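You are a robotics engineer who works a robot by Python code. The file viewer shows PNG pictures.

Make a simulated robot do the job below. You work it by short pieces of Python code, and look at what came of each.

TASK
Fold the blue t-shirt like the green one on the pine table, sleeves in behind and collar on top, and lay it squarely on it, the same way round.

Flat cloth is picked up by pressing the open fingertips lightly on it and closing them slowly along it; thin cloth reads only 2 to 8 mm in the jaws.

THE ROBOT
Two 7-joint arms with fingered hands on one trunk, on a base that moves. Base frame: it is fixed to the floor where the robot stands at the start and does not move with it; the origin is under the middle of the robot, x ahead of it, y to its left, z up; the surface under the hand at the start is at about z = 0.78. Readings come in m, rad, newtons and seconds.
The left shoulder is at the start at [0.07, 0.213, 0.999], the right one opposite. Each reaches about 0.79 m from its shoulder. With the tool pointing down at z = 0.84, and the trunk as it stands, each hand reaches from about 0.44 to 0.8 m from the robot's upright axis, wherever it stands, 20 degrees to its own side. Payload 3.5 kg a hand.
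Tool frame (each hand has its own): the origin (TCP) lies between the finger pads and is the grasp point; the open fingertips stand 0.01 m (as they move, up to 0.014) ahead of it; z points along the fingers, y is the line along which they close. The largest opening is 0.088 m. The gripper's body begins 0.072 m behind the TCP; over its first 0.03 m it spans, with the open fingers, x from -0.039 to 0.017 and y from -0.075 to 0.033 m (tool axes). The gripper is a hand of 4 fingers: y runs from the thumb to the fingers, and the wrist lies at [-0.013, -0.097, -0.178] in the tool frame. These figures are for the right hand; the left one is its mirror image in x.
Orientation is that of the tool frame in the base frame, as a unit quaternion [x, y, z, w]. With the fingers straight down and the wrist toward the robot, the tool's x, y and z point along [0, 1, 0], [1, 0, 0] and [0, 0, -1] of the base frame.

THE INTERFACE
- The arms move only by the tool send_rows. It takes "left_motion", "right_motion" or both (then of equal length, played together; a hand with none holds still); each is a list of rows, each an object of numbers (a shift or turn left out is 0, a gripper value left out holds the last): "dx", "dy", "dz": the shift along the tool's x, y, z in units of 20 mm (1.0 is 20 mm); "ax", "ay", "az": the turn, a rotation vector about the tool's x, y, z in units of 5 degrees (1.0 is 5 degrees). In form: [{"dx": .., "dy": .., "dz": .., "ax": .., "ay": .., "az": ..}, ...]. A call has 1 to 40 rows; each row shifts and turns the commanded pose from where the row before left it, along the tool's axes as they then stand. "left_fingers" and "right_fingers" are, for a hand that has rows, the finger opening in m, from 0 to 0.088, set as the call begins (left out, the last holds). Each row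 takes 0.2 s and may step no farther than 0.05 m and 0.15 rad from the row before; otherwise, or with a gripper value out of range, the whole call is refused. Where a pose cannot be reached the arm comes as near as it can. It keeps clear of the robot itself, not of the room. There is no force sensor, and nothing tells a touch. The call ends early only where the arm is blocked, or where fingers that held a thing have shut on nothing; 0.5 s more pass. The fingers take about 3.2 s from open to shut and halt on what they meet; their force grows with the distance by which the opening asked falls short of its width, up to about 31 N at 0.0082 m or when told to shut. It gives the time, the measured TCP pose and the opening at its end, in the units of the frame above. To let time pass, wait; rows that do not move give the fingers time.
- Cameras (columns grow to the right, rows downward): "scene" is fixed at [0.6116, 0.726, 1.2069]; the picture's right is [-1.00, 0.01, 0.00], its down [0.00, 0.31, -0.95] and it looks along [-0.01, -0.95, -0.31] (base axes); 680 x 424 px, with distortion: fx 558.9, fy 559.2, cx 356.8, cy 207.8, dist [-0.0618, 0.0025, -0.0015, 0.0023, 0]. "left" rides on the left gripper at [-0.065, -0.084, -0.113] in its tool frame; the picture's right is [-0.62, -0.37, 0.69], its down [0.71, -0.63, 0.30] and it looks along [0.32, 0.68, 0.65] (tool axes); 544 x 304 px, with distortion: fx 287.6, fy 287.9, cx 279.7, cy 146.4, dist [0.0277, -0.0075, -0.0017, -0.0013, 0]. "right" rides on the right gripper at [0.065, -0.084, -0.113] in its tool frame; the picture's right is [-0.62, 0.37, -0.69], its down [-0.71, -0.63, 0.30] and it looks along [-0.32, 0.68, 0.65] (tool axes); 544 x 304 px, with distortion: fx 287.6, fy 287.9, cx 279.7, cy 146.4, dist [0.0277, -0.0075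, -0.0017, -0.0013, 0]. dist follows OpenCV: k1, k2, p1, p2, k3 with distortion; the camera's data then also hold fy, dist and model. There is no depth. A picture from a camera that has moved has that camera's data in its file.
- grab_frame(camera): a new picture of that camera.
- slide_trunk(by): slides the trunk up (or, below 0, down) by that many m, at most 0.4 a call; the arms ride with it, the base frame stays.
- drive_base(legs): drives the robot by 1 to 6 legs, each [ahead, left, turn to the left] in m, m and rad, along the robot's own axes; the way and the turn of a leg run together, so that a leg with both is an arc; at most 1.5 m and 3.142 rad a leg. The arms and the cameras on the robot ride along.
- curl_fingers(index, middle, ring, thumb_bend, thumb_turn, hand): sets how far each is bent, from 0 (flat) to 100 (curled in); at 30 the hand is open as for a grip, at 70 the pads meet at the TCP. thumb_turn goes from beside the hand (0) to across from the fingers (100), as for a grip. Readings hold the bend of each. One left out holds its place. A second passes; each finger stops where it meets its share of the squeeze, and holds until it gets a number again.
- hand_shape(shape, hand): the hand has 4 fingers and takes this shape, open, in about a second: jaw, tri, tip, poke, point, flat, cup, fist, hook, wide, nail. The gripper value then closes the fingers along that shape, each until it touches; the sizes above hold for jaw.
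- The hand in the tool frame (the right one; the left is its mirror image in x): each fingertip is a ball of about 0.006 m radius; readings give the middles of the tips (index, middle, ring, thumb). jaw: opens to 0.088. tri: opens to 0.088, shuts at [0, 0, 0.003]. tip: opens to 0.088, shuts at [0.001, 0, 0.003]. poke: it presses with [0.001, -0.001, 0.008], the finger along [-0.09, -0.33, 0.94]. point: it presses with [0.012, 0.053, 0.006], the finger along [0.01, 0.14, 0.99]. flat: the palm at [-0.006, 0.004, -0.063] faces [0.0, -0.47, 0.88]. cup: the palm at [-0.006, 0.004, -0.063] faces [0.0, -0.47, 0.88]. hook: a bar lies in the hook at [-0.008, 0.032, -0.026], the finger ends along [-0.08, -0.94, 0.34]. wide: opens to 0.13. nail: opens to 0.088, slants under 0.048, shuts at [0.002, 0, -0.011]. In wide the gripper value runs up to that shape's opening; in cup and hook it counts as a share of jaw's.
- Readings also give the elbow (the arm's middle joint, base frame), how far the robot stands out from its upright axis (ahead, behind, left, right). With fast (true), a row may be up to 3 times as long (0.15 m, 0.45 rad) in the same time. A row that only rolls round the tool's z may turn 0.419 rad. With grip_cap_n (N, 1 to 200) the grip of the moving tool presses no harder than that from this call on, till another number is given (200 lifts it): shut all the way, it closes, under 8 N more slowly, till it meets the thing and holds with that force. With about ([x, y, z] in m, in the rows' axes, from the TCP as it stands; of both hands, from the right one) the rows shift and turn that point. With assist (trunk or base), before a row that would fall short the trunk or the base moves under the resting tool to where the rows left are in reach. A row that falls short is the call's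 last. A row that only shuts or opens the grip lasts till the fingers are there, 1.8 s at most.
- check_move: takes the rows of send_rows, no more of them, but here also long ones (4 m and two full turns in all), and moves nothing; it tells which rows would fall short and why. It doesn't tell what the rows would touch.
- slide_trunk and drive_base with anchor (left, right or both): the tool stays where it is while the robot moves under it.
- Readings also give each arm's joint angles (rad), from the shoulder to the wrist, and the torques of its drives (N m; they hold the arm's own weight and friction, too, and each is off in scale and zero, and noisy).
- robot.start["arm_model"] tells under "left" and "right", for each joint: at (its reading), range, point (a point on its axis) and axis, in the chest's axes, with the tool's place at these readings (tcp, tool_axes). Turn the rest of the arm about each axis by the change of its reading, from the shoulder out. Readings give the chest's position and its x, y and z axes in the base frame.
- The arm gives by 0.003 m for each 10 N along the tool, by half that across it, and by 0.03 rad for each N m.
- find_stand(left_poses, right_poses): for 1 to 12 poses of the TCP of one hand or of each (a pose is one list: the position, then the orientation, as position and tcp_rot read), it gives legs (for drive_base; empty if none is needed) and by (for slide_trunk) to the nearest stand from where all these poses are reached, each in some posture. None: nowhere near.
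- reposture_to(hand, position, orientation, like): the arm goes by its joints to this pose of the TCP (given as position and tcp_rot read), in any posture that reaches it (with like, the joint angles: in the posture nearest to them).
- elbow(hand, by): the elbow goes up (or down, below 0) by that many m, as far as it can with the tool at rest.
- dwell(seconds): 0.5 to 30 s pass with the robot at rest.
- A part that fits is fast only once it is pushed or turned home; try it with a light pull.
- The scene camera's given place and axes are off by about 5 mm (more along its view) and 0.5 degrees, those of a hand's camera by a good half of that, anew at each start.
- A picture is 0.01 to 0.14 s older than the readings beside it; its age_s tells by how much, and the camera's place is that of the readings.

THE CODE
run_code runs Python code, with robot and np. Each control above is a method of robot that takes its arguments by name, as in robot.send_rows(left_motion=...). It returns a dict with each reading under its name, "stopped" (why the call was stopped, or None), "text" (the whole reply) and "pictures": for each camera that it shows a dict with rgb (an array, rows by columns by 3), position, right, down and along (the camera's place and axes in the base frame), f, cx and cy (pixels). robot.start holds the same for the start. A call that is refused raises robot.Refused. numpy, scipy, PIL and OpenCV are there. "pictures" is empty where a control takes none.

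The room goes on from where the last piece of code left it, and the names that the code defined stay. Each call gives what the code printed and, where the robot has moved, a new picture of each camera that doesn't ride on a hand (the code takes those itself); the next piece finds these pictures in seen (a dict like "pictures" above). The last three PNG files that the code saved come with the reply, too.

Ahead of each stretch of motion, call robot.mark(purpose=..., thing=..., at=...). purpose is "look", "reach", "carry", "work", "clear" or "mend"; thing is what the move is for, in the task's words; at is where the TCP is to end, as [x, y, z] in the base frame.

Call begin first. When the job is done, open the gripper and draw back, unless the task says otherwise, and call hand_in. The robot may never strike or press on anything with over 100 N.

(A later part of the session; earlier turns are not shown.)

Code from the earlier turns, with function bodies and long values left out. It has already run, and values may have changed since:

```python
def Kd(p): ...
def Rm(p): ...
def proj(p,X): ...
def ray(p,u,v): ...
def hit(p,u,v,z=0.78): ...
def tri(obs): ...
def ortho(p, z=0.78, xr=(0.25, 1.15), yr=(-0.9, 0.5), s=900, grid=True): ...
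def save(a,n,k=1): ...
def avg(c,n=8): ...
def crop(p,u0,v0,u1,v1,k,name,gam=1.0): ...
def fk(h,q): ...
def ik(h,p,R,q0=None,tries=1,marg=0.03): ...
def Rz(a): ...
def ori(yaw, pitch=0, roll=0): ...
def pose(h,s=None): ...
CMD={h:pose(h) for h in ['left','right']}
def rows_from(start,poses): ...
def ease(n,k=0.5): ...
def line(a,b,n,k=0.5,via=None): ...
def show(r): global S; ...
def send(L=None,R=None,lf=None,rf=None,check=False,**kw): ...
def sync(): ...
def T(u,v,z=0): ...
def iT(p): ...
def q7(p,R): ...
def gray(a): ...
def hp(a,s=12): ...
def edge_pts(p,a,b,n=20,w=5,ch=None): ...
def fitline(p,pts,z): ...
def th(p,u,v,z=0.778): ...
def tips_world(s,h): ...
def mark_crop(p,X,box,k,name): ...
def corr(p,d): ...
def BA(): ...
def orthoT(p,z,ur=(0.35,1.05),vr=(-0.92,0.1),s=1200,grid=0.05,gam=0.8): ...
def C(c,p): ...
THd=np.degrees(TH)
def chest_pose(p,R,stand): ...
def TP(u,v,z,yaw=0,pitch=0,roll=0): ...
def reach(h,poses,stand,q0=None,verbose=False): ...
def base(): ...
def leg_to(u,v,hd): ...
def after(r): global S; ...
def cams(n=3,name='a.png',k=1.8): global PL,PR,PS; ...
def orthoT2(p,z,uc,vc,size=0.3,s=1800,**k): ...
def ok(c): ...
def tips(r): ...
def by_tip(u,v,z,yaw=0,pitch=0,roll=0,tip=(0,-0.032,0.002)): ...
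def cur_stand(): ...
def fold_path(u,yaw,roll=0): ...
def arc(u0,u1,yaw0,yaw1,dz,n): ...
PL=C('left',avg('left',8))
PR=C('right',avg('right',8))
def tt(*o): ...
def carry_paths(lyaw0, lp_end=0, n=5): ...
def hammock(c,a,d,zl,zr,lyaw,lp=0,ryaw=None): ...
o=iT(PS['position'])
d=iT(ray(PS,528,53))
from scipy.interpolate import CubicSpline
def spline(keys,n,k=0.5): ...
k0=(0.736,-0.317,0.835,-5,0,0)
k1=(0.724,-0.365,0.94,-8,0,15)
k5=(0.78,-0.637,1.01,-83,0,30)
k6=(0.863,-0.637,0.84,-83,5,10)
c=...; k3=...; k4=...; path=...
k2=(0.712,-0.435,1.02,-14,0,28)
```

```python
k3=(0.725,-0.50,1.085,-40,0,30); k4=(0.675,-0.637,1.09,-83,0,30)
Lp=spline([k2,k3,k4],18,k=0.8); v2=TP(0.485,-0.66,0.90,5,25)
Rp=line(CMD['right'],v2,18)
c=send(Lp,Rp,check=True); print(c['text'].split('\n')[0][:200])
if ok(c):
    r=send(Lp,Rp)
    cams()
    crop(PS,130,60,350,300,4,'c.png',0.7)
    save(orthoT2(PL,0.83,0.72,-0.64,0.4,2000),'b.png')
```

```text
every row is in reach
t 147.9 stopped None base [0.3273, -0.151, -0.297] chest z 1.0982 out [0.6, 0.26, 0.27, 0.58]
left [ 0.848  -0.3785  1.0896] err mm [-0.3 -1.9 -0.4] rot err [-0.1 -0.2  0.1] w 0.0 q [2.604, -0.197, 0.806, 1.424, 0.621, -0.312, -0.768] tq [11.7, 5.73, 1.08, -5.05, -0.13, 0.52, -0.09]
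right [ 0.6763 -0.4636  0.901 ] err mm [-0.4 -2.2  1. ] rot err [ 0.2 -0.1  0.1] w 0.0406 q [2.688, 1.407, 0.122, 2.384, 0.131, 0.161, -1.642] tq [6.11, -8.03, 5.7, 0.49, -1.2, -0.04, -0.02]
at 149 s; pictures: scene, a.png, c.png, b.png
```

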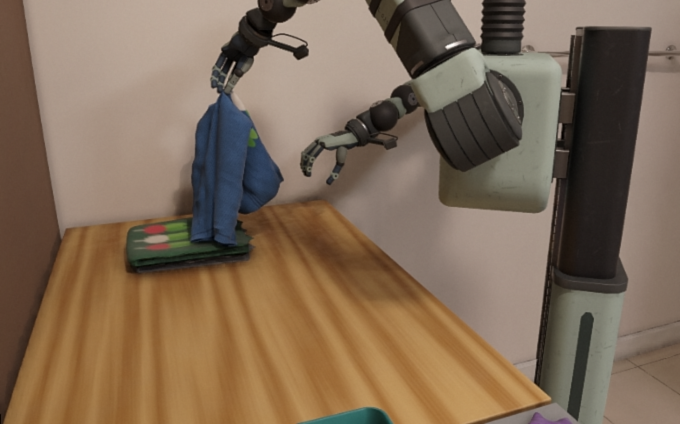

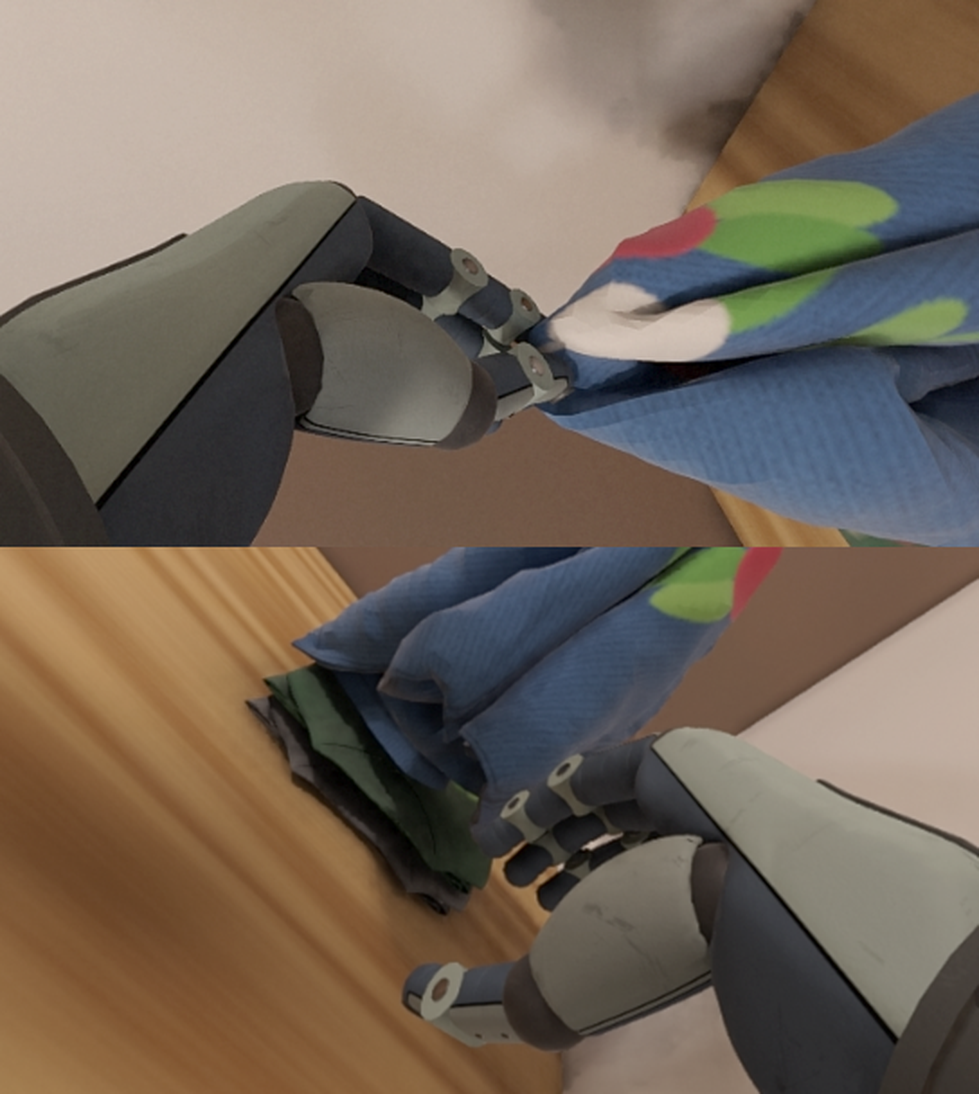

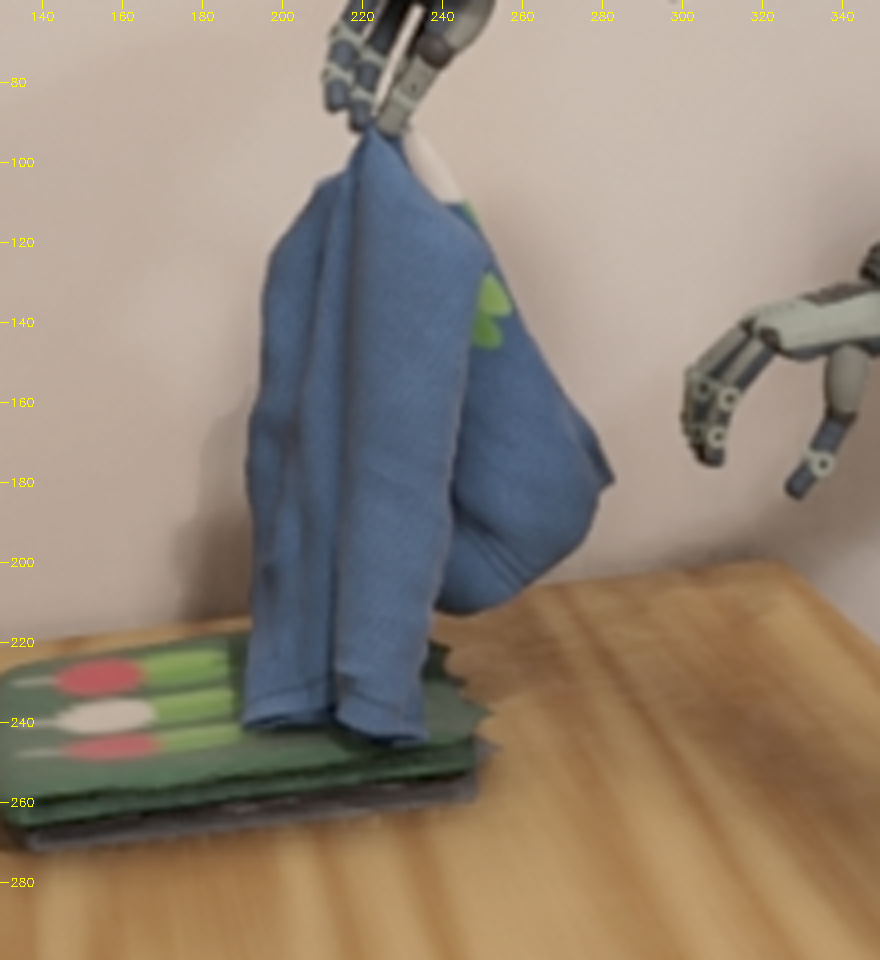

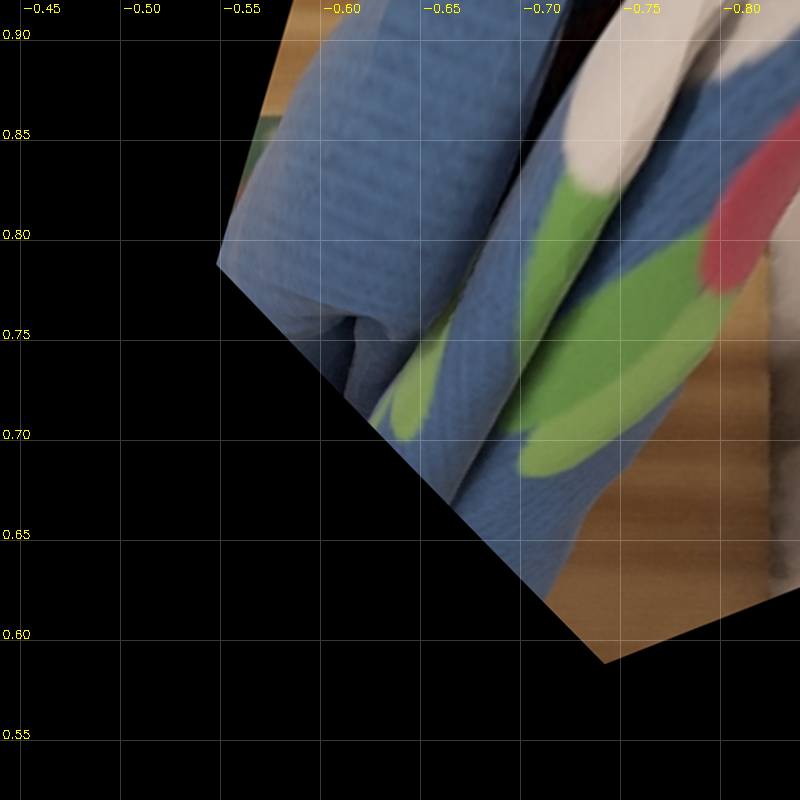

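```python
crop(PR,120,0,340,200,5,'b.png',0.6)
print('left hem corner',tt((PR,163,55),(PS,236,245)))
print('right hem corner',tt((PR,245,133),(PS,191,240)))
print('collar tip',tt((PR,211,76),(PS,282,180)),tt((PR,257,101),(PS,282,180)))
for v in [-0.55,-0.6,-0.65,-0.7]:
    o=iT(PS['position']); 
    print(v,[ (o+iT(ray(PS,*uv))*(v-o[1])/iT(ray(PS,*uv))[1]).round(3) for uv in [(236,245),(213,242),(191,240)]])
```

```text
left hem corner (array([ 0.6912, -0.5297,  0.8159]), array([0.0011, 0.0011]))
right hem corner (array([ 0.7692, -0.6678,  0.7927]), array([0.0079, 0.0079]))
collar tip (array([ 0.575 , -0.5965,  0.9024]), array([0.0146, 0.0146])) (array([ 0.5735, -0.6279,  0.906 ]), array([0.0019, 0.0019]))
-0.55 [array([ 0.688, -0.55 ,  0.807]), array([ 0.731, -0.55 ,  0.819]), array([ 0.772, -0.55 ,  0.828])]
-0.6 [array([ 0.682, -0.6  ,  0.787]), array([ 0.727, -0.6  ,  0.8  ]), array([ 0.77, -0.6 ,  0.81])]
-0.65 [array([ 0.675, -0.65 ,  0.768]), array([ 0.723, -0.65 ,  0.781]), array([ 0.767, -0.65 ,  0.791])]
-0.7 [array([ 0.669, -0.7  ,  0.748]), array([ 0.719, -0.7  ,  0.762]), array([ 0.765, -0.7  ,  0.773])]
at 149 s; pictures: b.png
```

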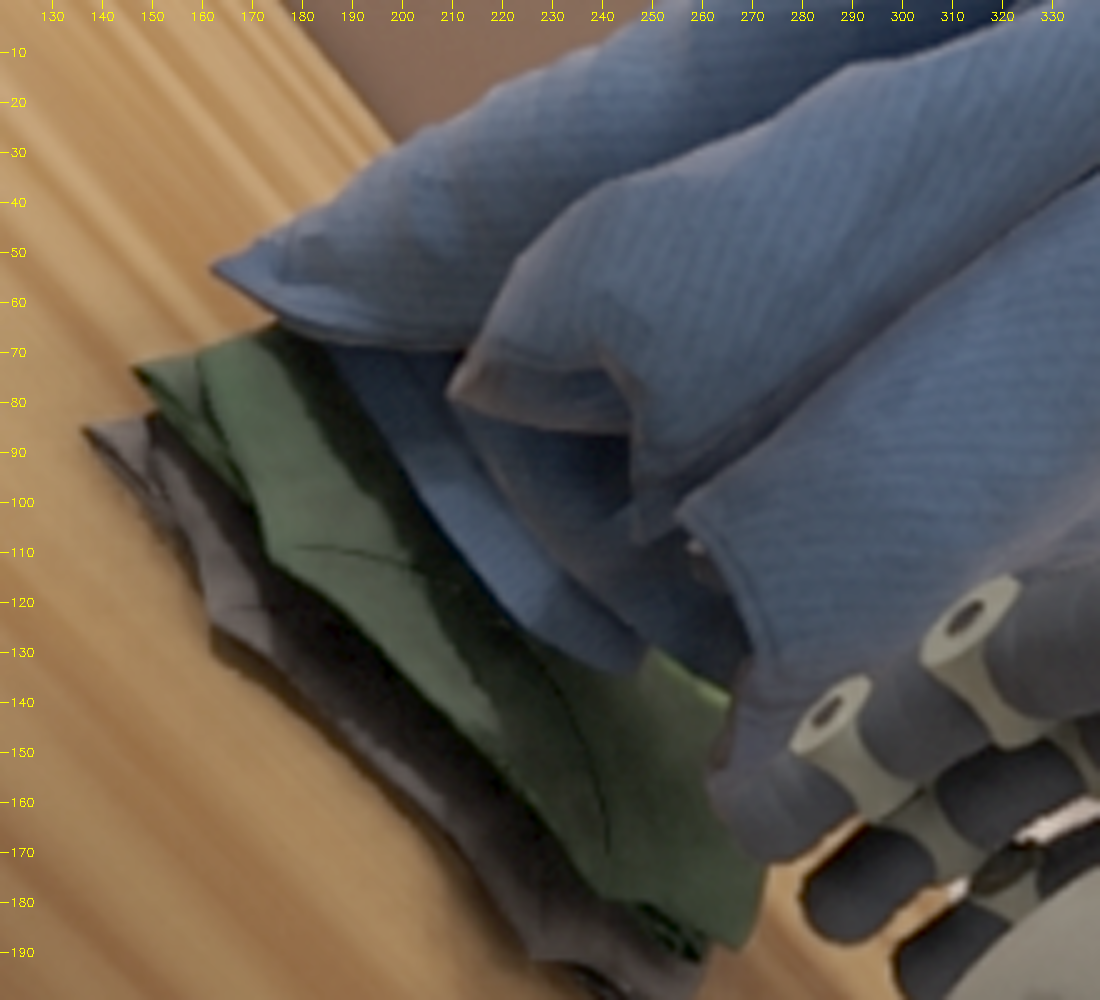

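```python
k4b=(0.665,-0.645,1.122,-88,0,30)
Lp=line(CMD['left'],TP(*k4b),6,k=1)
c=send(Lp,check=True); print(c['text'].split('\n')[0][:200])
if ok(c):
    r=send(Lp)
    cams()
    crop(PS,130,40,350,280,4,'c.png',0.7)
    crop(PR,120,0,340,200,5,'b.png',0.6)
```

```text
every row is in reach
t 150.3 stopped None base [0.3273, -0.151, -0.297] chest z 1.0982 out [0.6, 0.26, 0.27, 0.58]
left [ 0.8405 -0.3888  1.1225] err mm [-1.  -1.3  0.5] rot err [ 0.3 -0.2  0.4] w 0.0 q [2.641, -0.19, 0.815, 1.36, 0.579, -0.41, -0.848] tq [11.15, 5.34, 1.05, -5.3, -0.08, 0.46, 0.0]
right [ 0.6763 -0.4636  0.9011] err mm [-0.4 -2.2  1.1] rot err [ 0.2 -0.1  0.1] w 0.0406 q [2.688, 1.407, 0.124, 2.384, 0.131, 0.161, -1.641] tq [5.93, -7.66, 5.0, 0.8, -1.17, -0.03, -0.01]
at 151 s; pictures: scene, a.png, c.png, b.png
```

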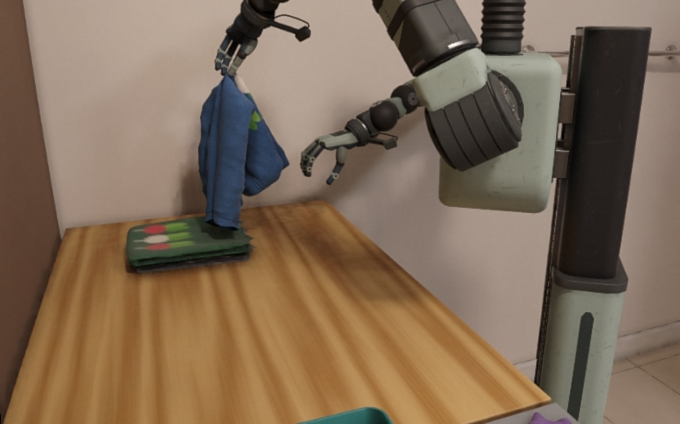

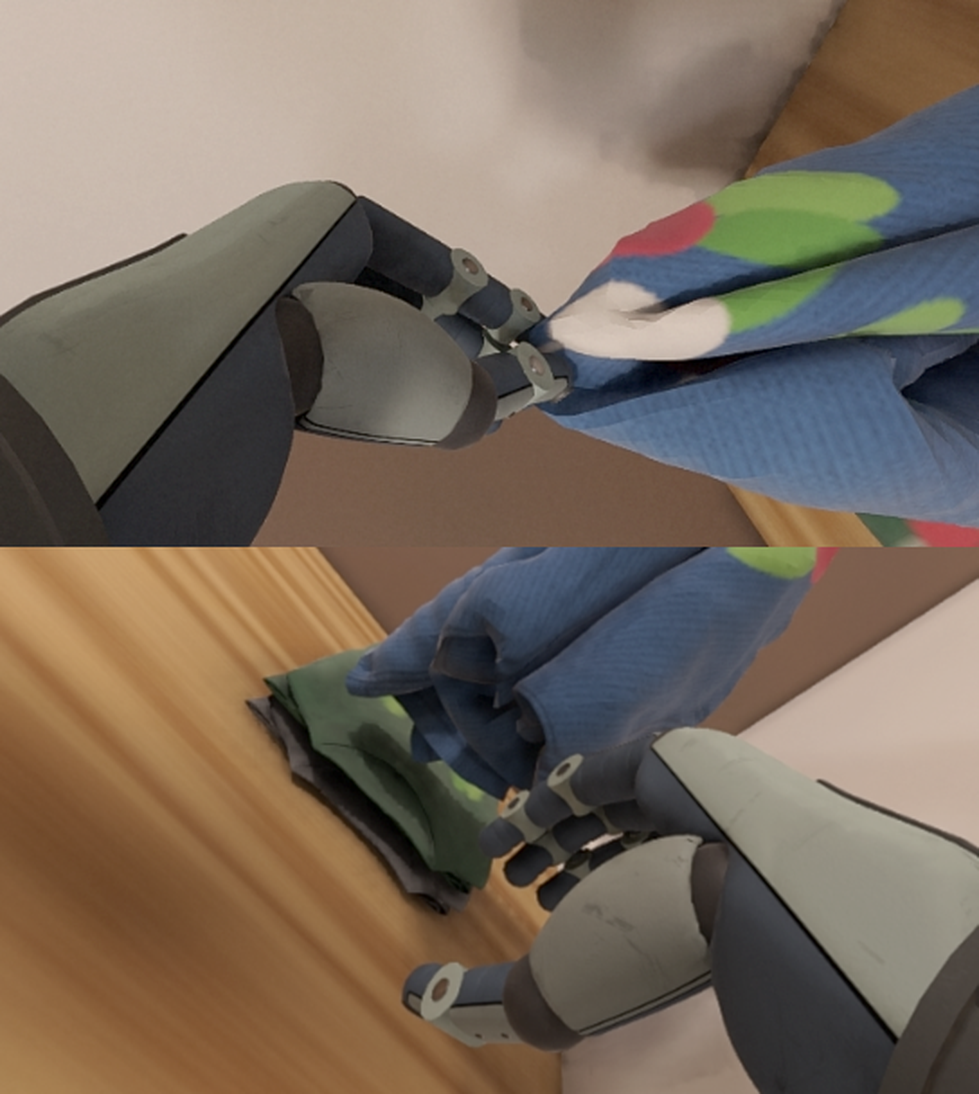

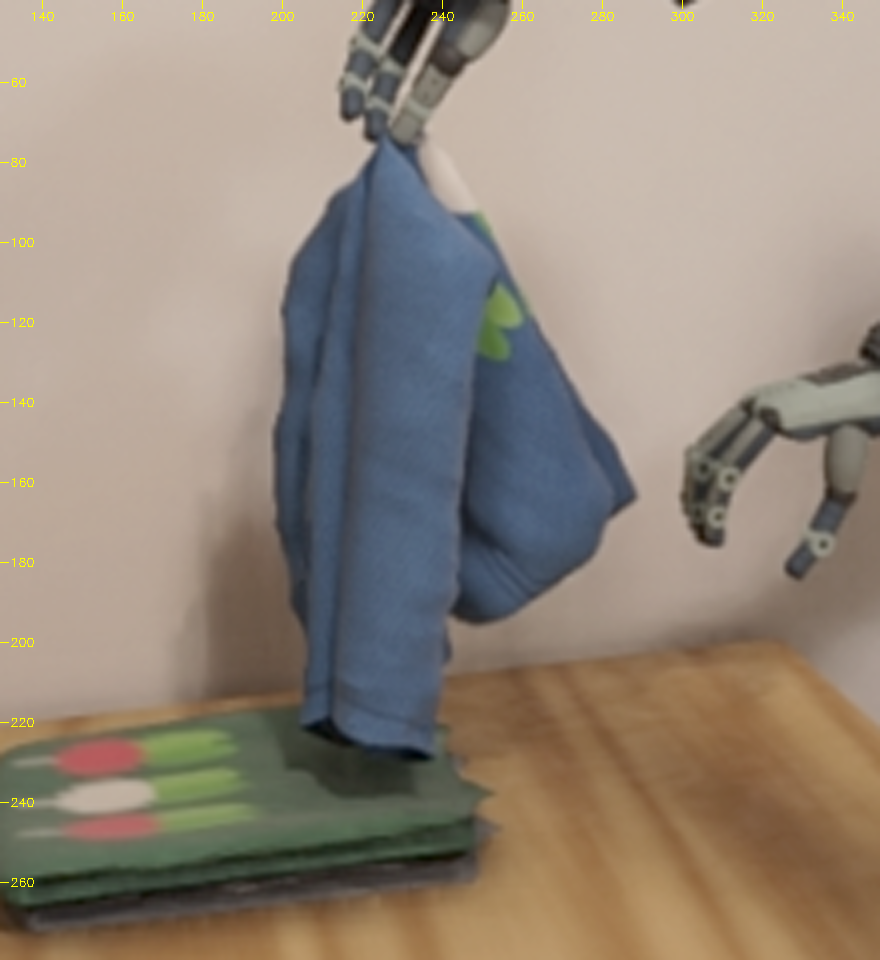

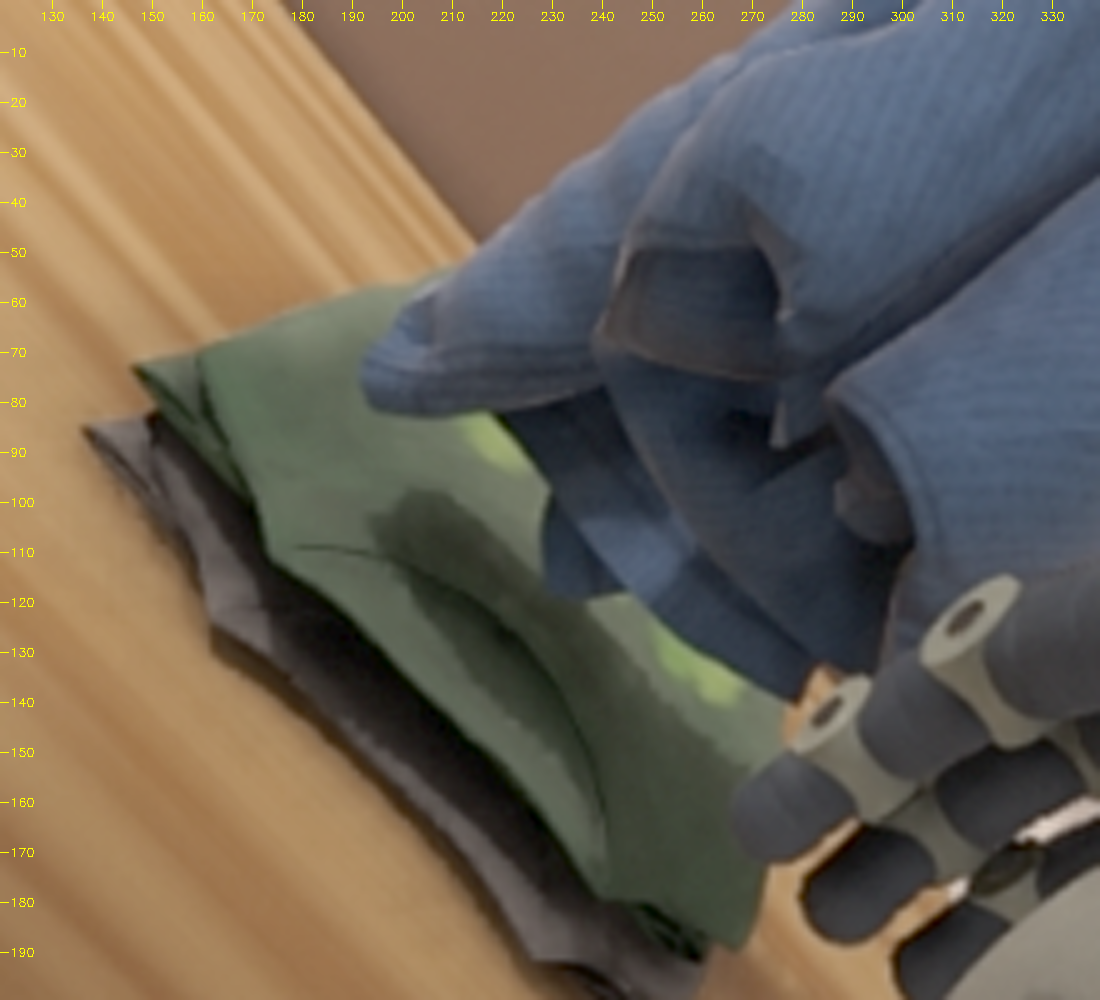

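```python
print('left hem corner',tt((PR,192,76),(PS,237,228)),'bulge',tt((PR,229,117),(PS,206,220)))
kA=(0.628,-0.640,1.106,-88,0,30)
keys=[kA,(0.70,-0.638,1.08,-88,0,32),(0.78,-0.637,1.035,-86,0,32),(0.835,-0.637,0.975,-84,3,28)]
v3=TP(0.47,-0.665,0.97,3,8)
Lp=line(CMD['left'],TP(*kA),6,k=1,via=T(0.628,-0.642,1.12))+[TP(*kA)]*2+spline(keys,14,k=0.6)
Rp=line(CMD['right'],v3,6)+[v3]*16
c=send(Lp,Rp,check=True); print(c['text'].split('\n')[0][:250])
if ok(c):
    r=send(Lp,Rp); print(iT(r['right_elbow']))
    cams()
    crop(PS,100,110,320,290,5,'c.png',0.7)
    save(orthoT2(PR,0.82,0.74,-0.64,0.36,2400,gam=0.65),'b.png')
```

```text
left hem corner (array([ 0.6806, -0.5696,  0.8332]), array([0.0015, 0.0015])) bulge (array([ 0.7304, -0.6369,  0.8247]), array([0.0111, 0.0111]))
every row is in reach
t 155.5 stopped None base [0.3273, -0.151, -0.297] chest z 1.0991 out [0.73, 0.26, 0.27, 0.56]
left [ 0.9991 -0.3244  0.9752] err mm [-0.1 -0.9  0.2] rot err [ 0.1 -0.3  0.1] w 0.0 q [2.176, -0.042, 0.564, 1.171, 0.349, -0.159, -1.03] tq [15.44, 1.42, 1.84, -5.18, -0.35, 0.36, -0.09]
right [ 0.6632 -0.4731  0.9709] err mm [-1.  -2.   0.9] rot err [ 0.3 -0.2  0. ] w 0.0406 q [2.833, 1.196, 0.49, 2.368, 0.661, -0.059, -1.124] tq [7.23, -6.64, 5.12, -1.98, -0.87, 0.21, -0.04]
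[ 0.07296708 -0.71704896  1.206     ]
at 156 s; pictures: scene, a.png, c.png, b.png
```

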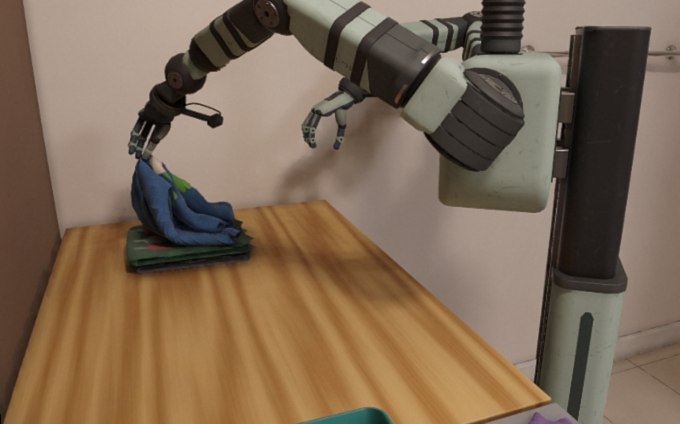

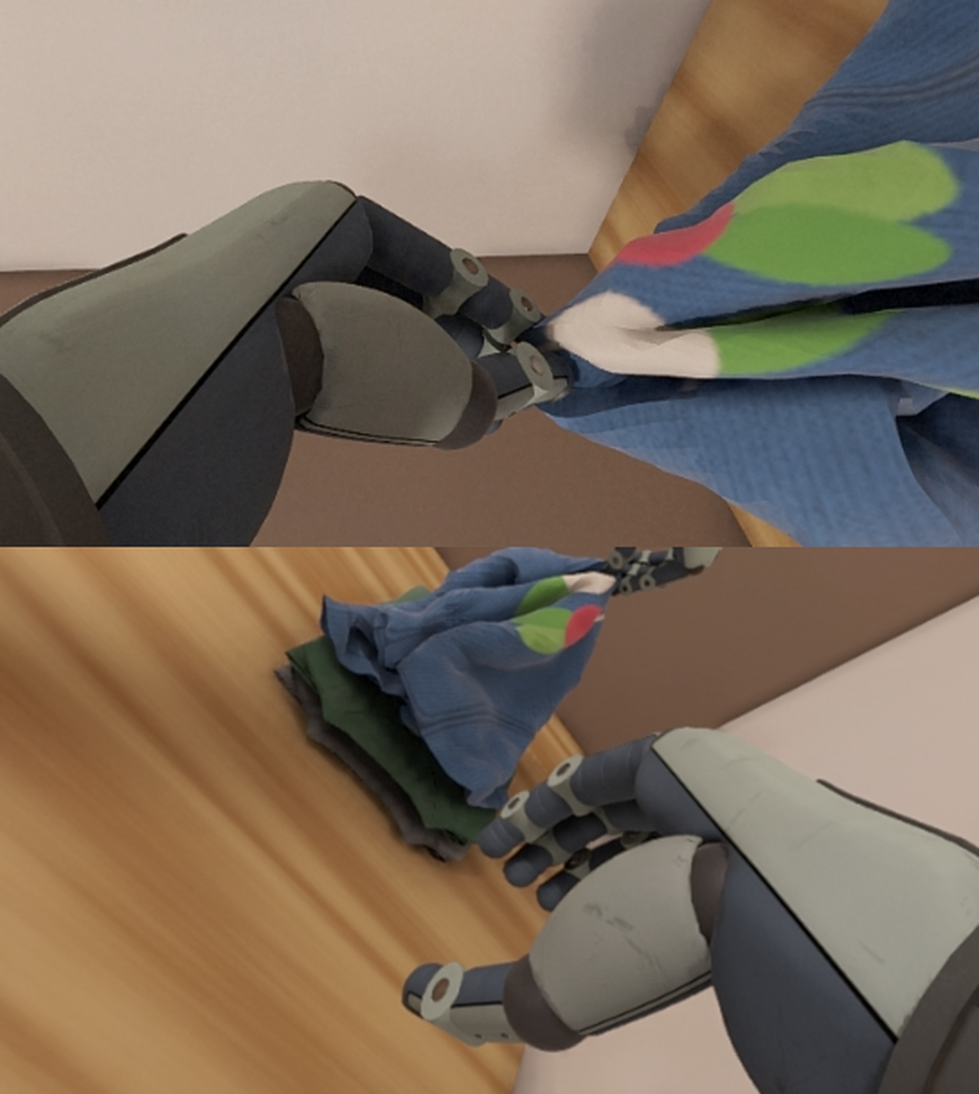

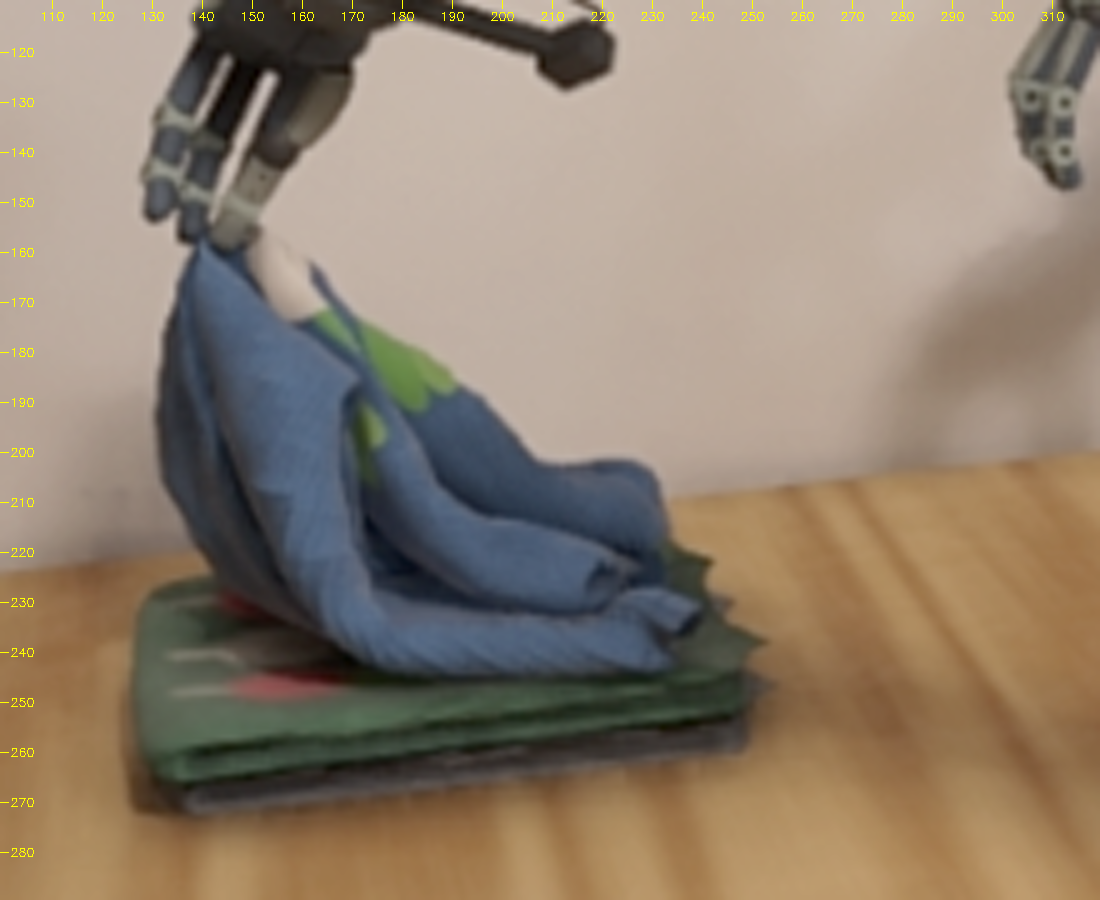

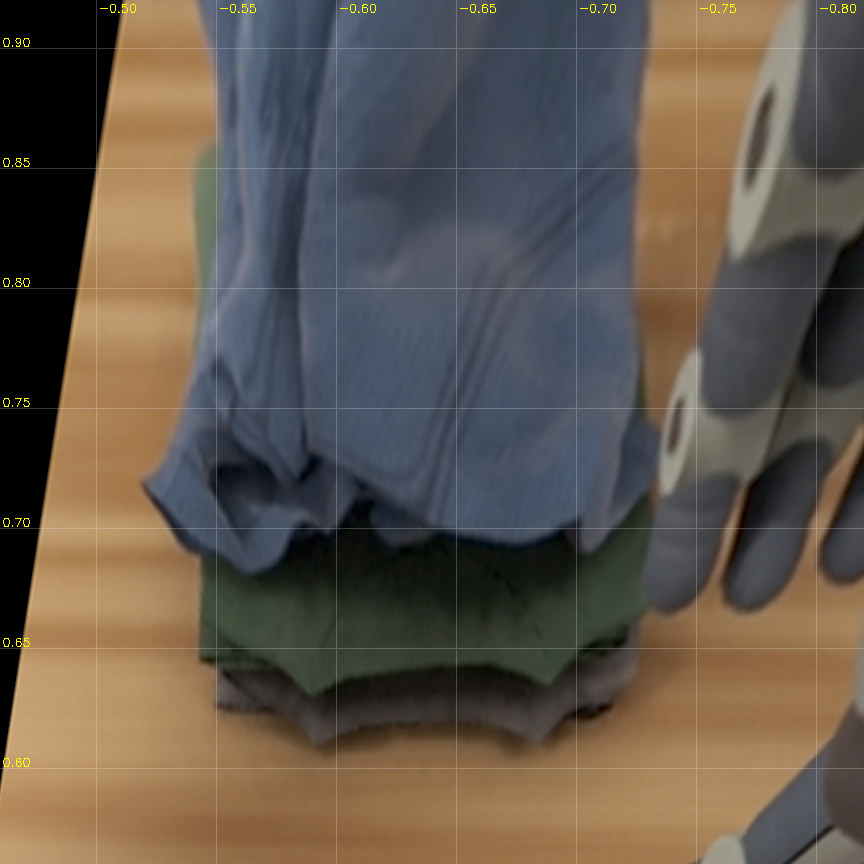

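```python
PR=C('right',avg('right',8))
crop(PR,150,0,370,180,6,'b.png',0.55)
```

```text
at 156 s; pictures: b.png
```

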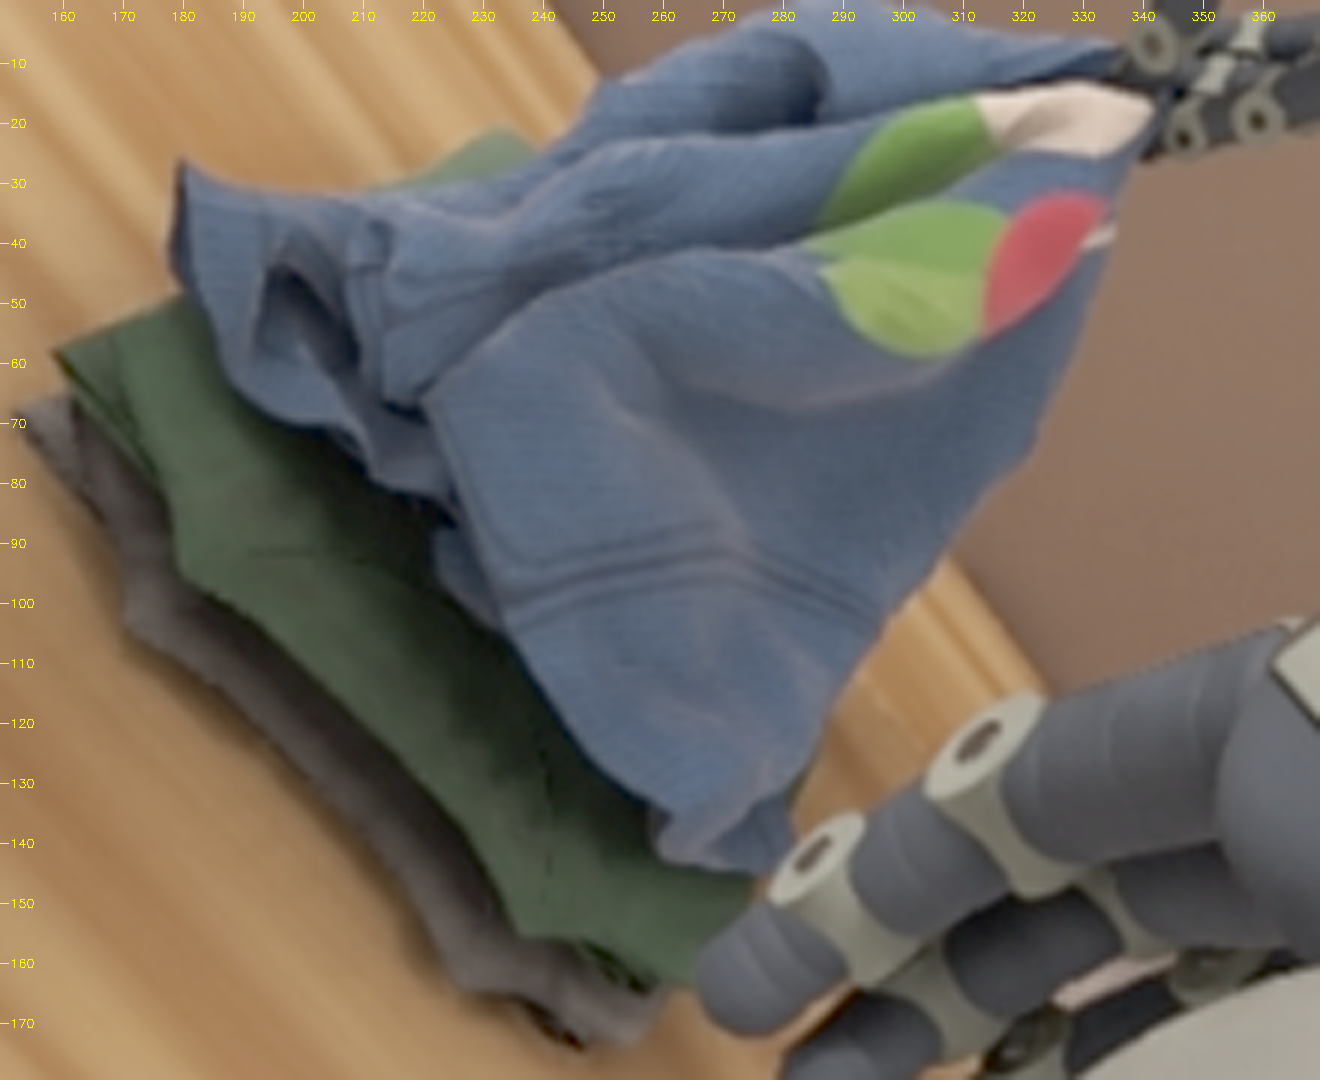

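```python
robot.mark(purpose='mend',thing='the blue t-shirt, back to the table',at=[float(x) for x in T(0.62,-0.25,0.82)])
keys=[(0.835,-0.637,0.975,-84,3,28),(0.78,-0.637,1.06,-90,0,28),(0.72,-0.62,1.125,-105,0,22)]
Lp=spline(keys,11,k=0.8)
c=send(Lp,check=True); print(c['text'].split('\n')[0][:250])
lay=[TP(0.45,-0.25,1.11,-88,0,15),TP(0.375,-0.25,1.04,-88,0,10),TP(0.46,-0.25,0.99,-88,0,20),TP(0.55,-0.25,0.92,-88,0,20),TP(0.62,-0.25,0.81,-88,0,5)]
for st in [(0.0,-0.235,0,1.1),(0.0,-0.235,0,1.2),(-0.03,-0.235,0,1.15)]:
    print(st,reach('left',lay,st,verbose=True))
```

```text
every row is in reach
left [ 0.45 -0.25  1.11] 0.0 [ 2.68  0.32  0.83  1.79  0.18 -0.63 -1.23] elbow [0.21 0.29 0.25]
left [ 0.375 -0.25   1.04 ] 0.0 [ 2.68  0.38  0.84  2.13  0.17 -0.4  -1.14] elbow [0.21 0.3  0.24]
left [ 0.46 -0.25  0.99] 0.0 [ 2.5   0.29  0.73  1.98  0.12 -0.21 -1.38] elbow [0.26 0.28 0.22]
left [ 0.55 -0.25  0.92] 0.0 [ 2.19  0.18  0.65  1.61  0.04 -0.28 -1.53] elbow [0.32 0.25 0.15]
left [ 0.62 -0.25  0.81] 0.0 [ 1.65 -0.03  0.65  0.7   0.01 -0.83 -1.53] elbow [0.36 0.19 0.  ]
(0.0, -0.235, 0, 1.1) [0, 0, 0, 0, 0]
left [ 0.45 -0.25  1.11] 0.0 [ 2.54  0.3   0.74  1.94  0.12 -0.35 -1.31] elbow [0.25 0.28 0.23]
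left [ 0.375 -0.25   1.04 ] 0.0 [ 2.47  0.3   0.73  2.21  0.1  -0.1  -1.27] elbow [0.26 0.28 0.21]
left [ 0.46 -0.25  0.99] 0.0 [ 2.27  0.22  0.64  2.    0.03  0.03 -1.5 ] elbow [0.31 0.26 0.17]
left [ 0.55 -0.25  0.92] 0.0 [ 1.97  0.13  0.58  1.54 -0.05 -0.13 -1.62] elbow [0.35 0.24 0.09]
left [ 0.62 -0.25  0.81] 6.6 [ 1.28 -0.16  0.63  0.2  -0.   -0.93 -1.64] elbow [ 0.34  0.15 -0.11]
(0.0, -0.235, 0, 1.2) [0, 0, 0, 0, 7]
left [ 0.45 -0.25  1.11] 0.0 [ 2.56  0.28  0.76  1.76  0.13 -0.54 -1.3 ] elbow [0.24 0.28 0.23]
left [ 0.375 -0.25   1.04 ] 0.0 [ 2.54  0.32  0.75  2.08  0.12 -0.31 -1.24] elbow [0.25 0.29 0.23]
left [ 0.46 -0.25  0.99] 0.0 [ 2.35  0.23  0.66  1.88  0.06 -0.15 -1.46] elbow [0.29 0.26 0.19]
left [ 0.55 -0.25  0.92] 0.0 [ 2.03  0.12  0.6   1.43 -0.02 -0.29 -1.57] elbow [0.34 0.23 0.11]
left [ 0.62 -0.25  0.81] 15.5 [ 1.37 -0.16  0.63  0.2  -0.   -0.98 -1.59] elbow [ 0.35  0.15 -0.08]
(-0.03, -0.235, 0, 1.15) [0, 0, 0, 0, 15]
at 156 s; pictures: scene
```

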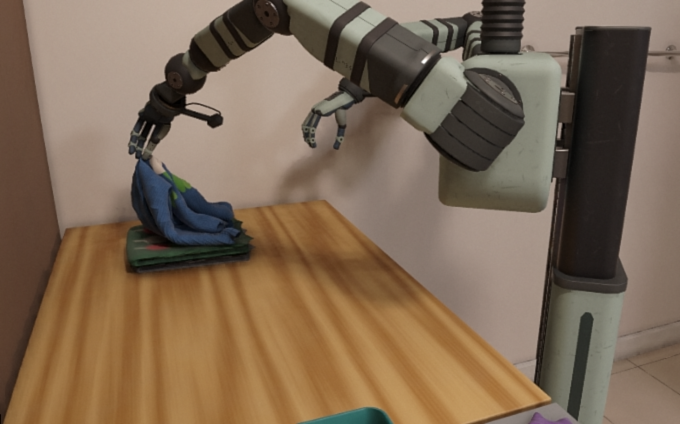

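```python
r=send(Lp)
l=leg_to(0.015,-0.235,0); print(l)
after(robot.drive_base(legs=[l]))
for h in CMD: print(h,iT(pose(h)[0]).round(3),np.degrees(np.arctan2(pose(h)[1][1,1],pose(h)[1][0,1]))-THd)
cams()
crop(PS,150,40,450,360,3,'c.png',0.7)
```

```text
t 158.8 stopped None base [0.3273, -0.151, -0.297] chest z 1.0988 out [0.63, 0.26, 0.28, 0.56]
left [ 0.8842 -0.3473  1.1259] err mm [-0.9 -1.7  0.9] rot err [0.  0.2 0.2] w 0.0 q [2.52, 0.058, 0.744, 1.292, 0.311, -0.611, -1.154] tq [12.66, 2.23, 2.35, -5.52, -0.6, 0.28, -0.08]
right [ 0.6631 -0.4734  0.9708] err mm [-1.1 -2.3  0.8] rot err [ 0.3 -0.2  0. ] w 0.0406 q [2.831, 1.196, 0.49, 2.367, 0.661, -0.061, -1.124] tq [6.98, -6.75, 5.35, -2.18, -0.86, 0.25, 0.01]
[-0.2404354311985324, -0.061806950480285096, 0.6355938748868999]
t 161.7 stopped None base [0.0917, -0.218, 0.348] chest z 1.0986 out [0.62, 0.26, 0.28, 0.56]
left [ 0.6556 -0.0367  1.1266] err mm [0. 0. 0.] rot err [0. 0. 0.] w 0.0 q [2.524, 0.058, 0.742, 1.297, 0.311, -0.606, -1.155] tq [12.25, 2.21, 2.26, -5.32, -0.54, 0.29, -0.07]
right [ 0.5557 -0.2707  0.971 ] err mm [0. 0. 0.] rot err [0. 0. 0.] w 0.0406 q [2.829, 1.185, 0.492, 2.367, 0.661, -0.059, -1.119] tq [6.27, -7.58, 5.26, -2.38, -0.92, 0.21, -0.02]
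base in table frame [ 0.014 -0.236  0.   ] 0.5389312705526486
left [ 0.606 -0.252  1.127] -67.7939923506485
right [ 0.434 -0.44   0.971] 40.1379491759073
at 166 s; pictures: scene, a.png, c.png
```

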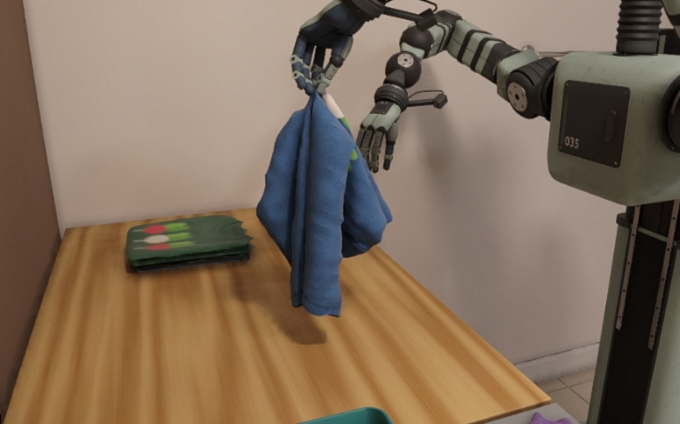

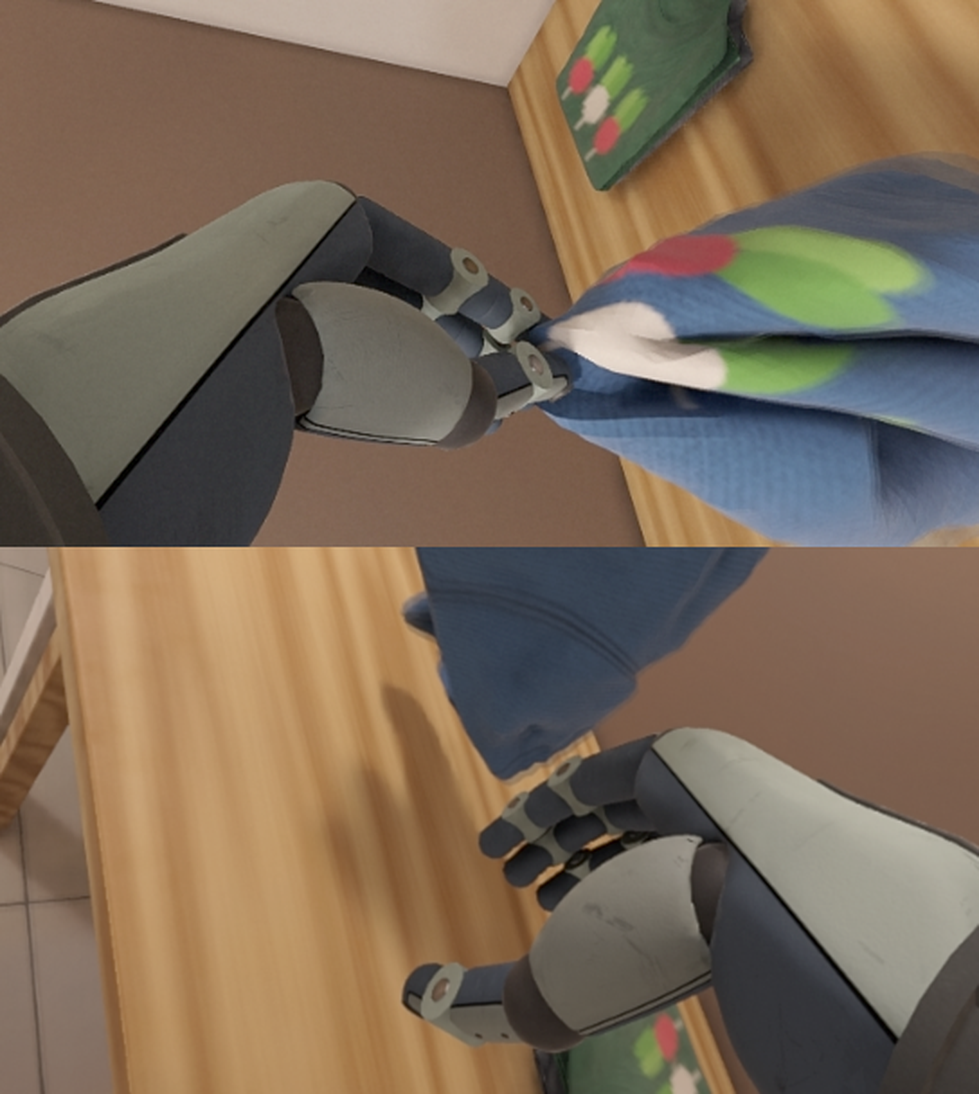

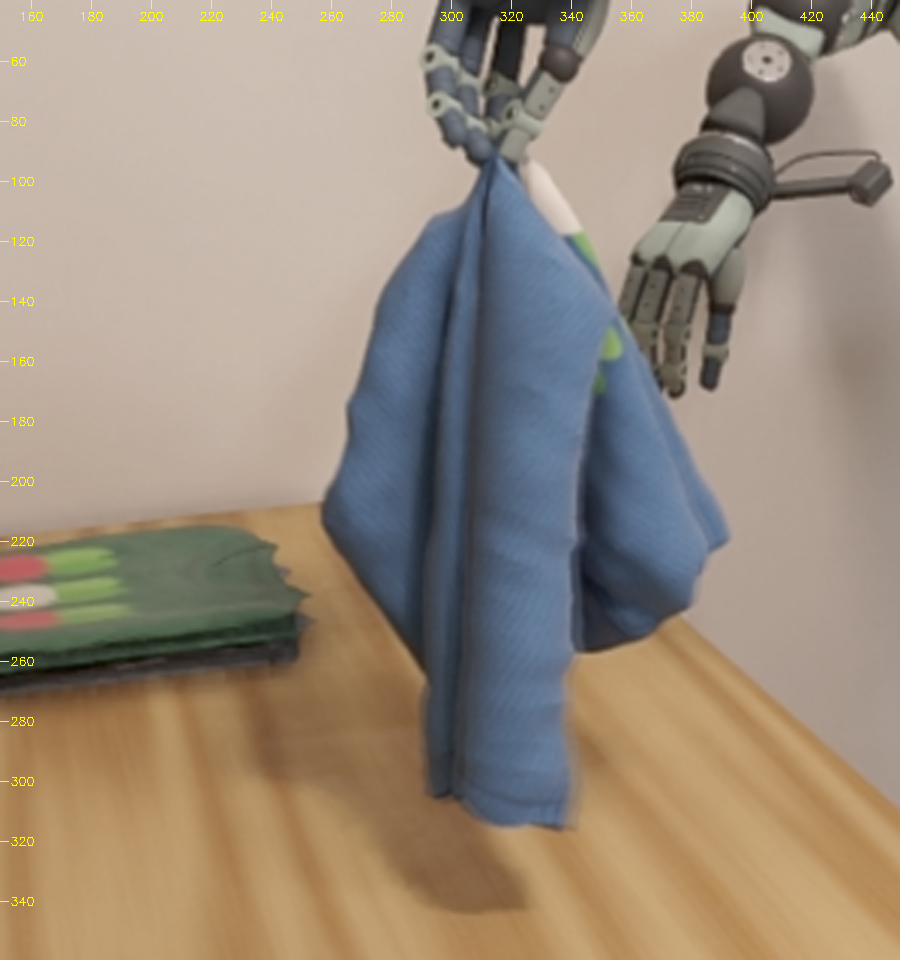

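```python
keys1=[(0.606,-0.252,1.127,-68,0,22),(0.46,-0.25,1.11,-84,0,14),(0.385,-0.25,1.07,-88,0,8),(0.375,-0.25,1.0,-88,0,8)]
keys2=[(0.375,-0.25,1.0,-88,0,8),(0.45,-0.25,0.955,-88,0,18),(0.56,-0.25,0.885,-88,0,22),(0.645,-0.25,0.812,-85,0,15)]
Lp=spline(keys1,14,k=0.9)+spline(keys2,17,k=0.7)
v4=TP(0.46,-0.56,0.98,45,5)
Rp=line(CMD['right'],v4,7)+[v4]*24
c=send(Lp,Rp,check=True); print(c['text'].split('\n')[0][:250])
if ok(c):
    r=send(Lp,Rp); print(iT(r['right_elbow']))
    cams()
    crop(PS,230,200,500,424,4,'c.png',0.7)
    save(np.hstack([orthoT2(PR,0.79,0.55,-0.28,0.5,1200,gam=0.65),orthoT2(PS,0.79,0.55,-0.28,0.5,1200,gam=0.65)]),'b.png')
```

```text
every row is in reach
t 173.3 stopped None base [0.0916, -0.2181, 0.348] chest z 1.0987 out [0.67, 0.26, 0.28, 0.57]
left [ 0.6926 -0.0214  0.8118] err mm [ 1.2  0.2 -0.2] rot err [-0.3 -0.1  0.1] w 0.0 q [1.766, 0.035, 0.628, 0.991, -0.007, -0.496, -1.571] tq [16.49, 0.0, 2.94, -3.74, -0.74, 0.11, -0.03]
right [ 0.6196 -0.3754  0.9799] err mm [-0.3  0.  -0.1] rot err [-0.   0.1  0. ] w 0.0406 q [2.667, 1.428, 0.784, 1.96, 1.052, -0.391, -1.66] tq [6.95, -9.09, 6.0, -1.27, -0.88, -0.04, -0.02]
[ 0.13595053 -0.73689651  1.145     ]
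at 174 s; pictures: scene, a.png, c.png, b.png
```

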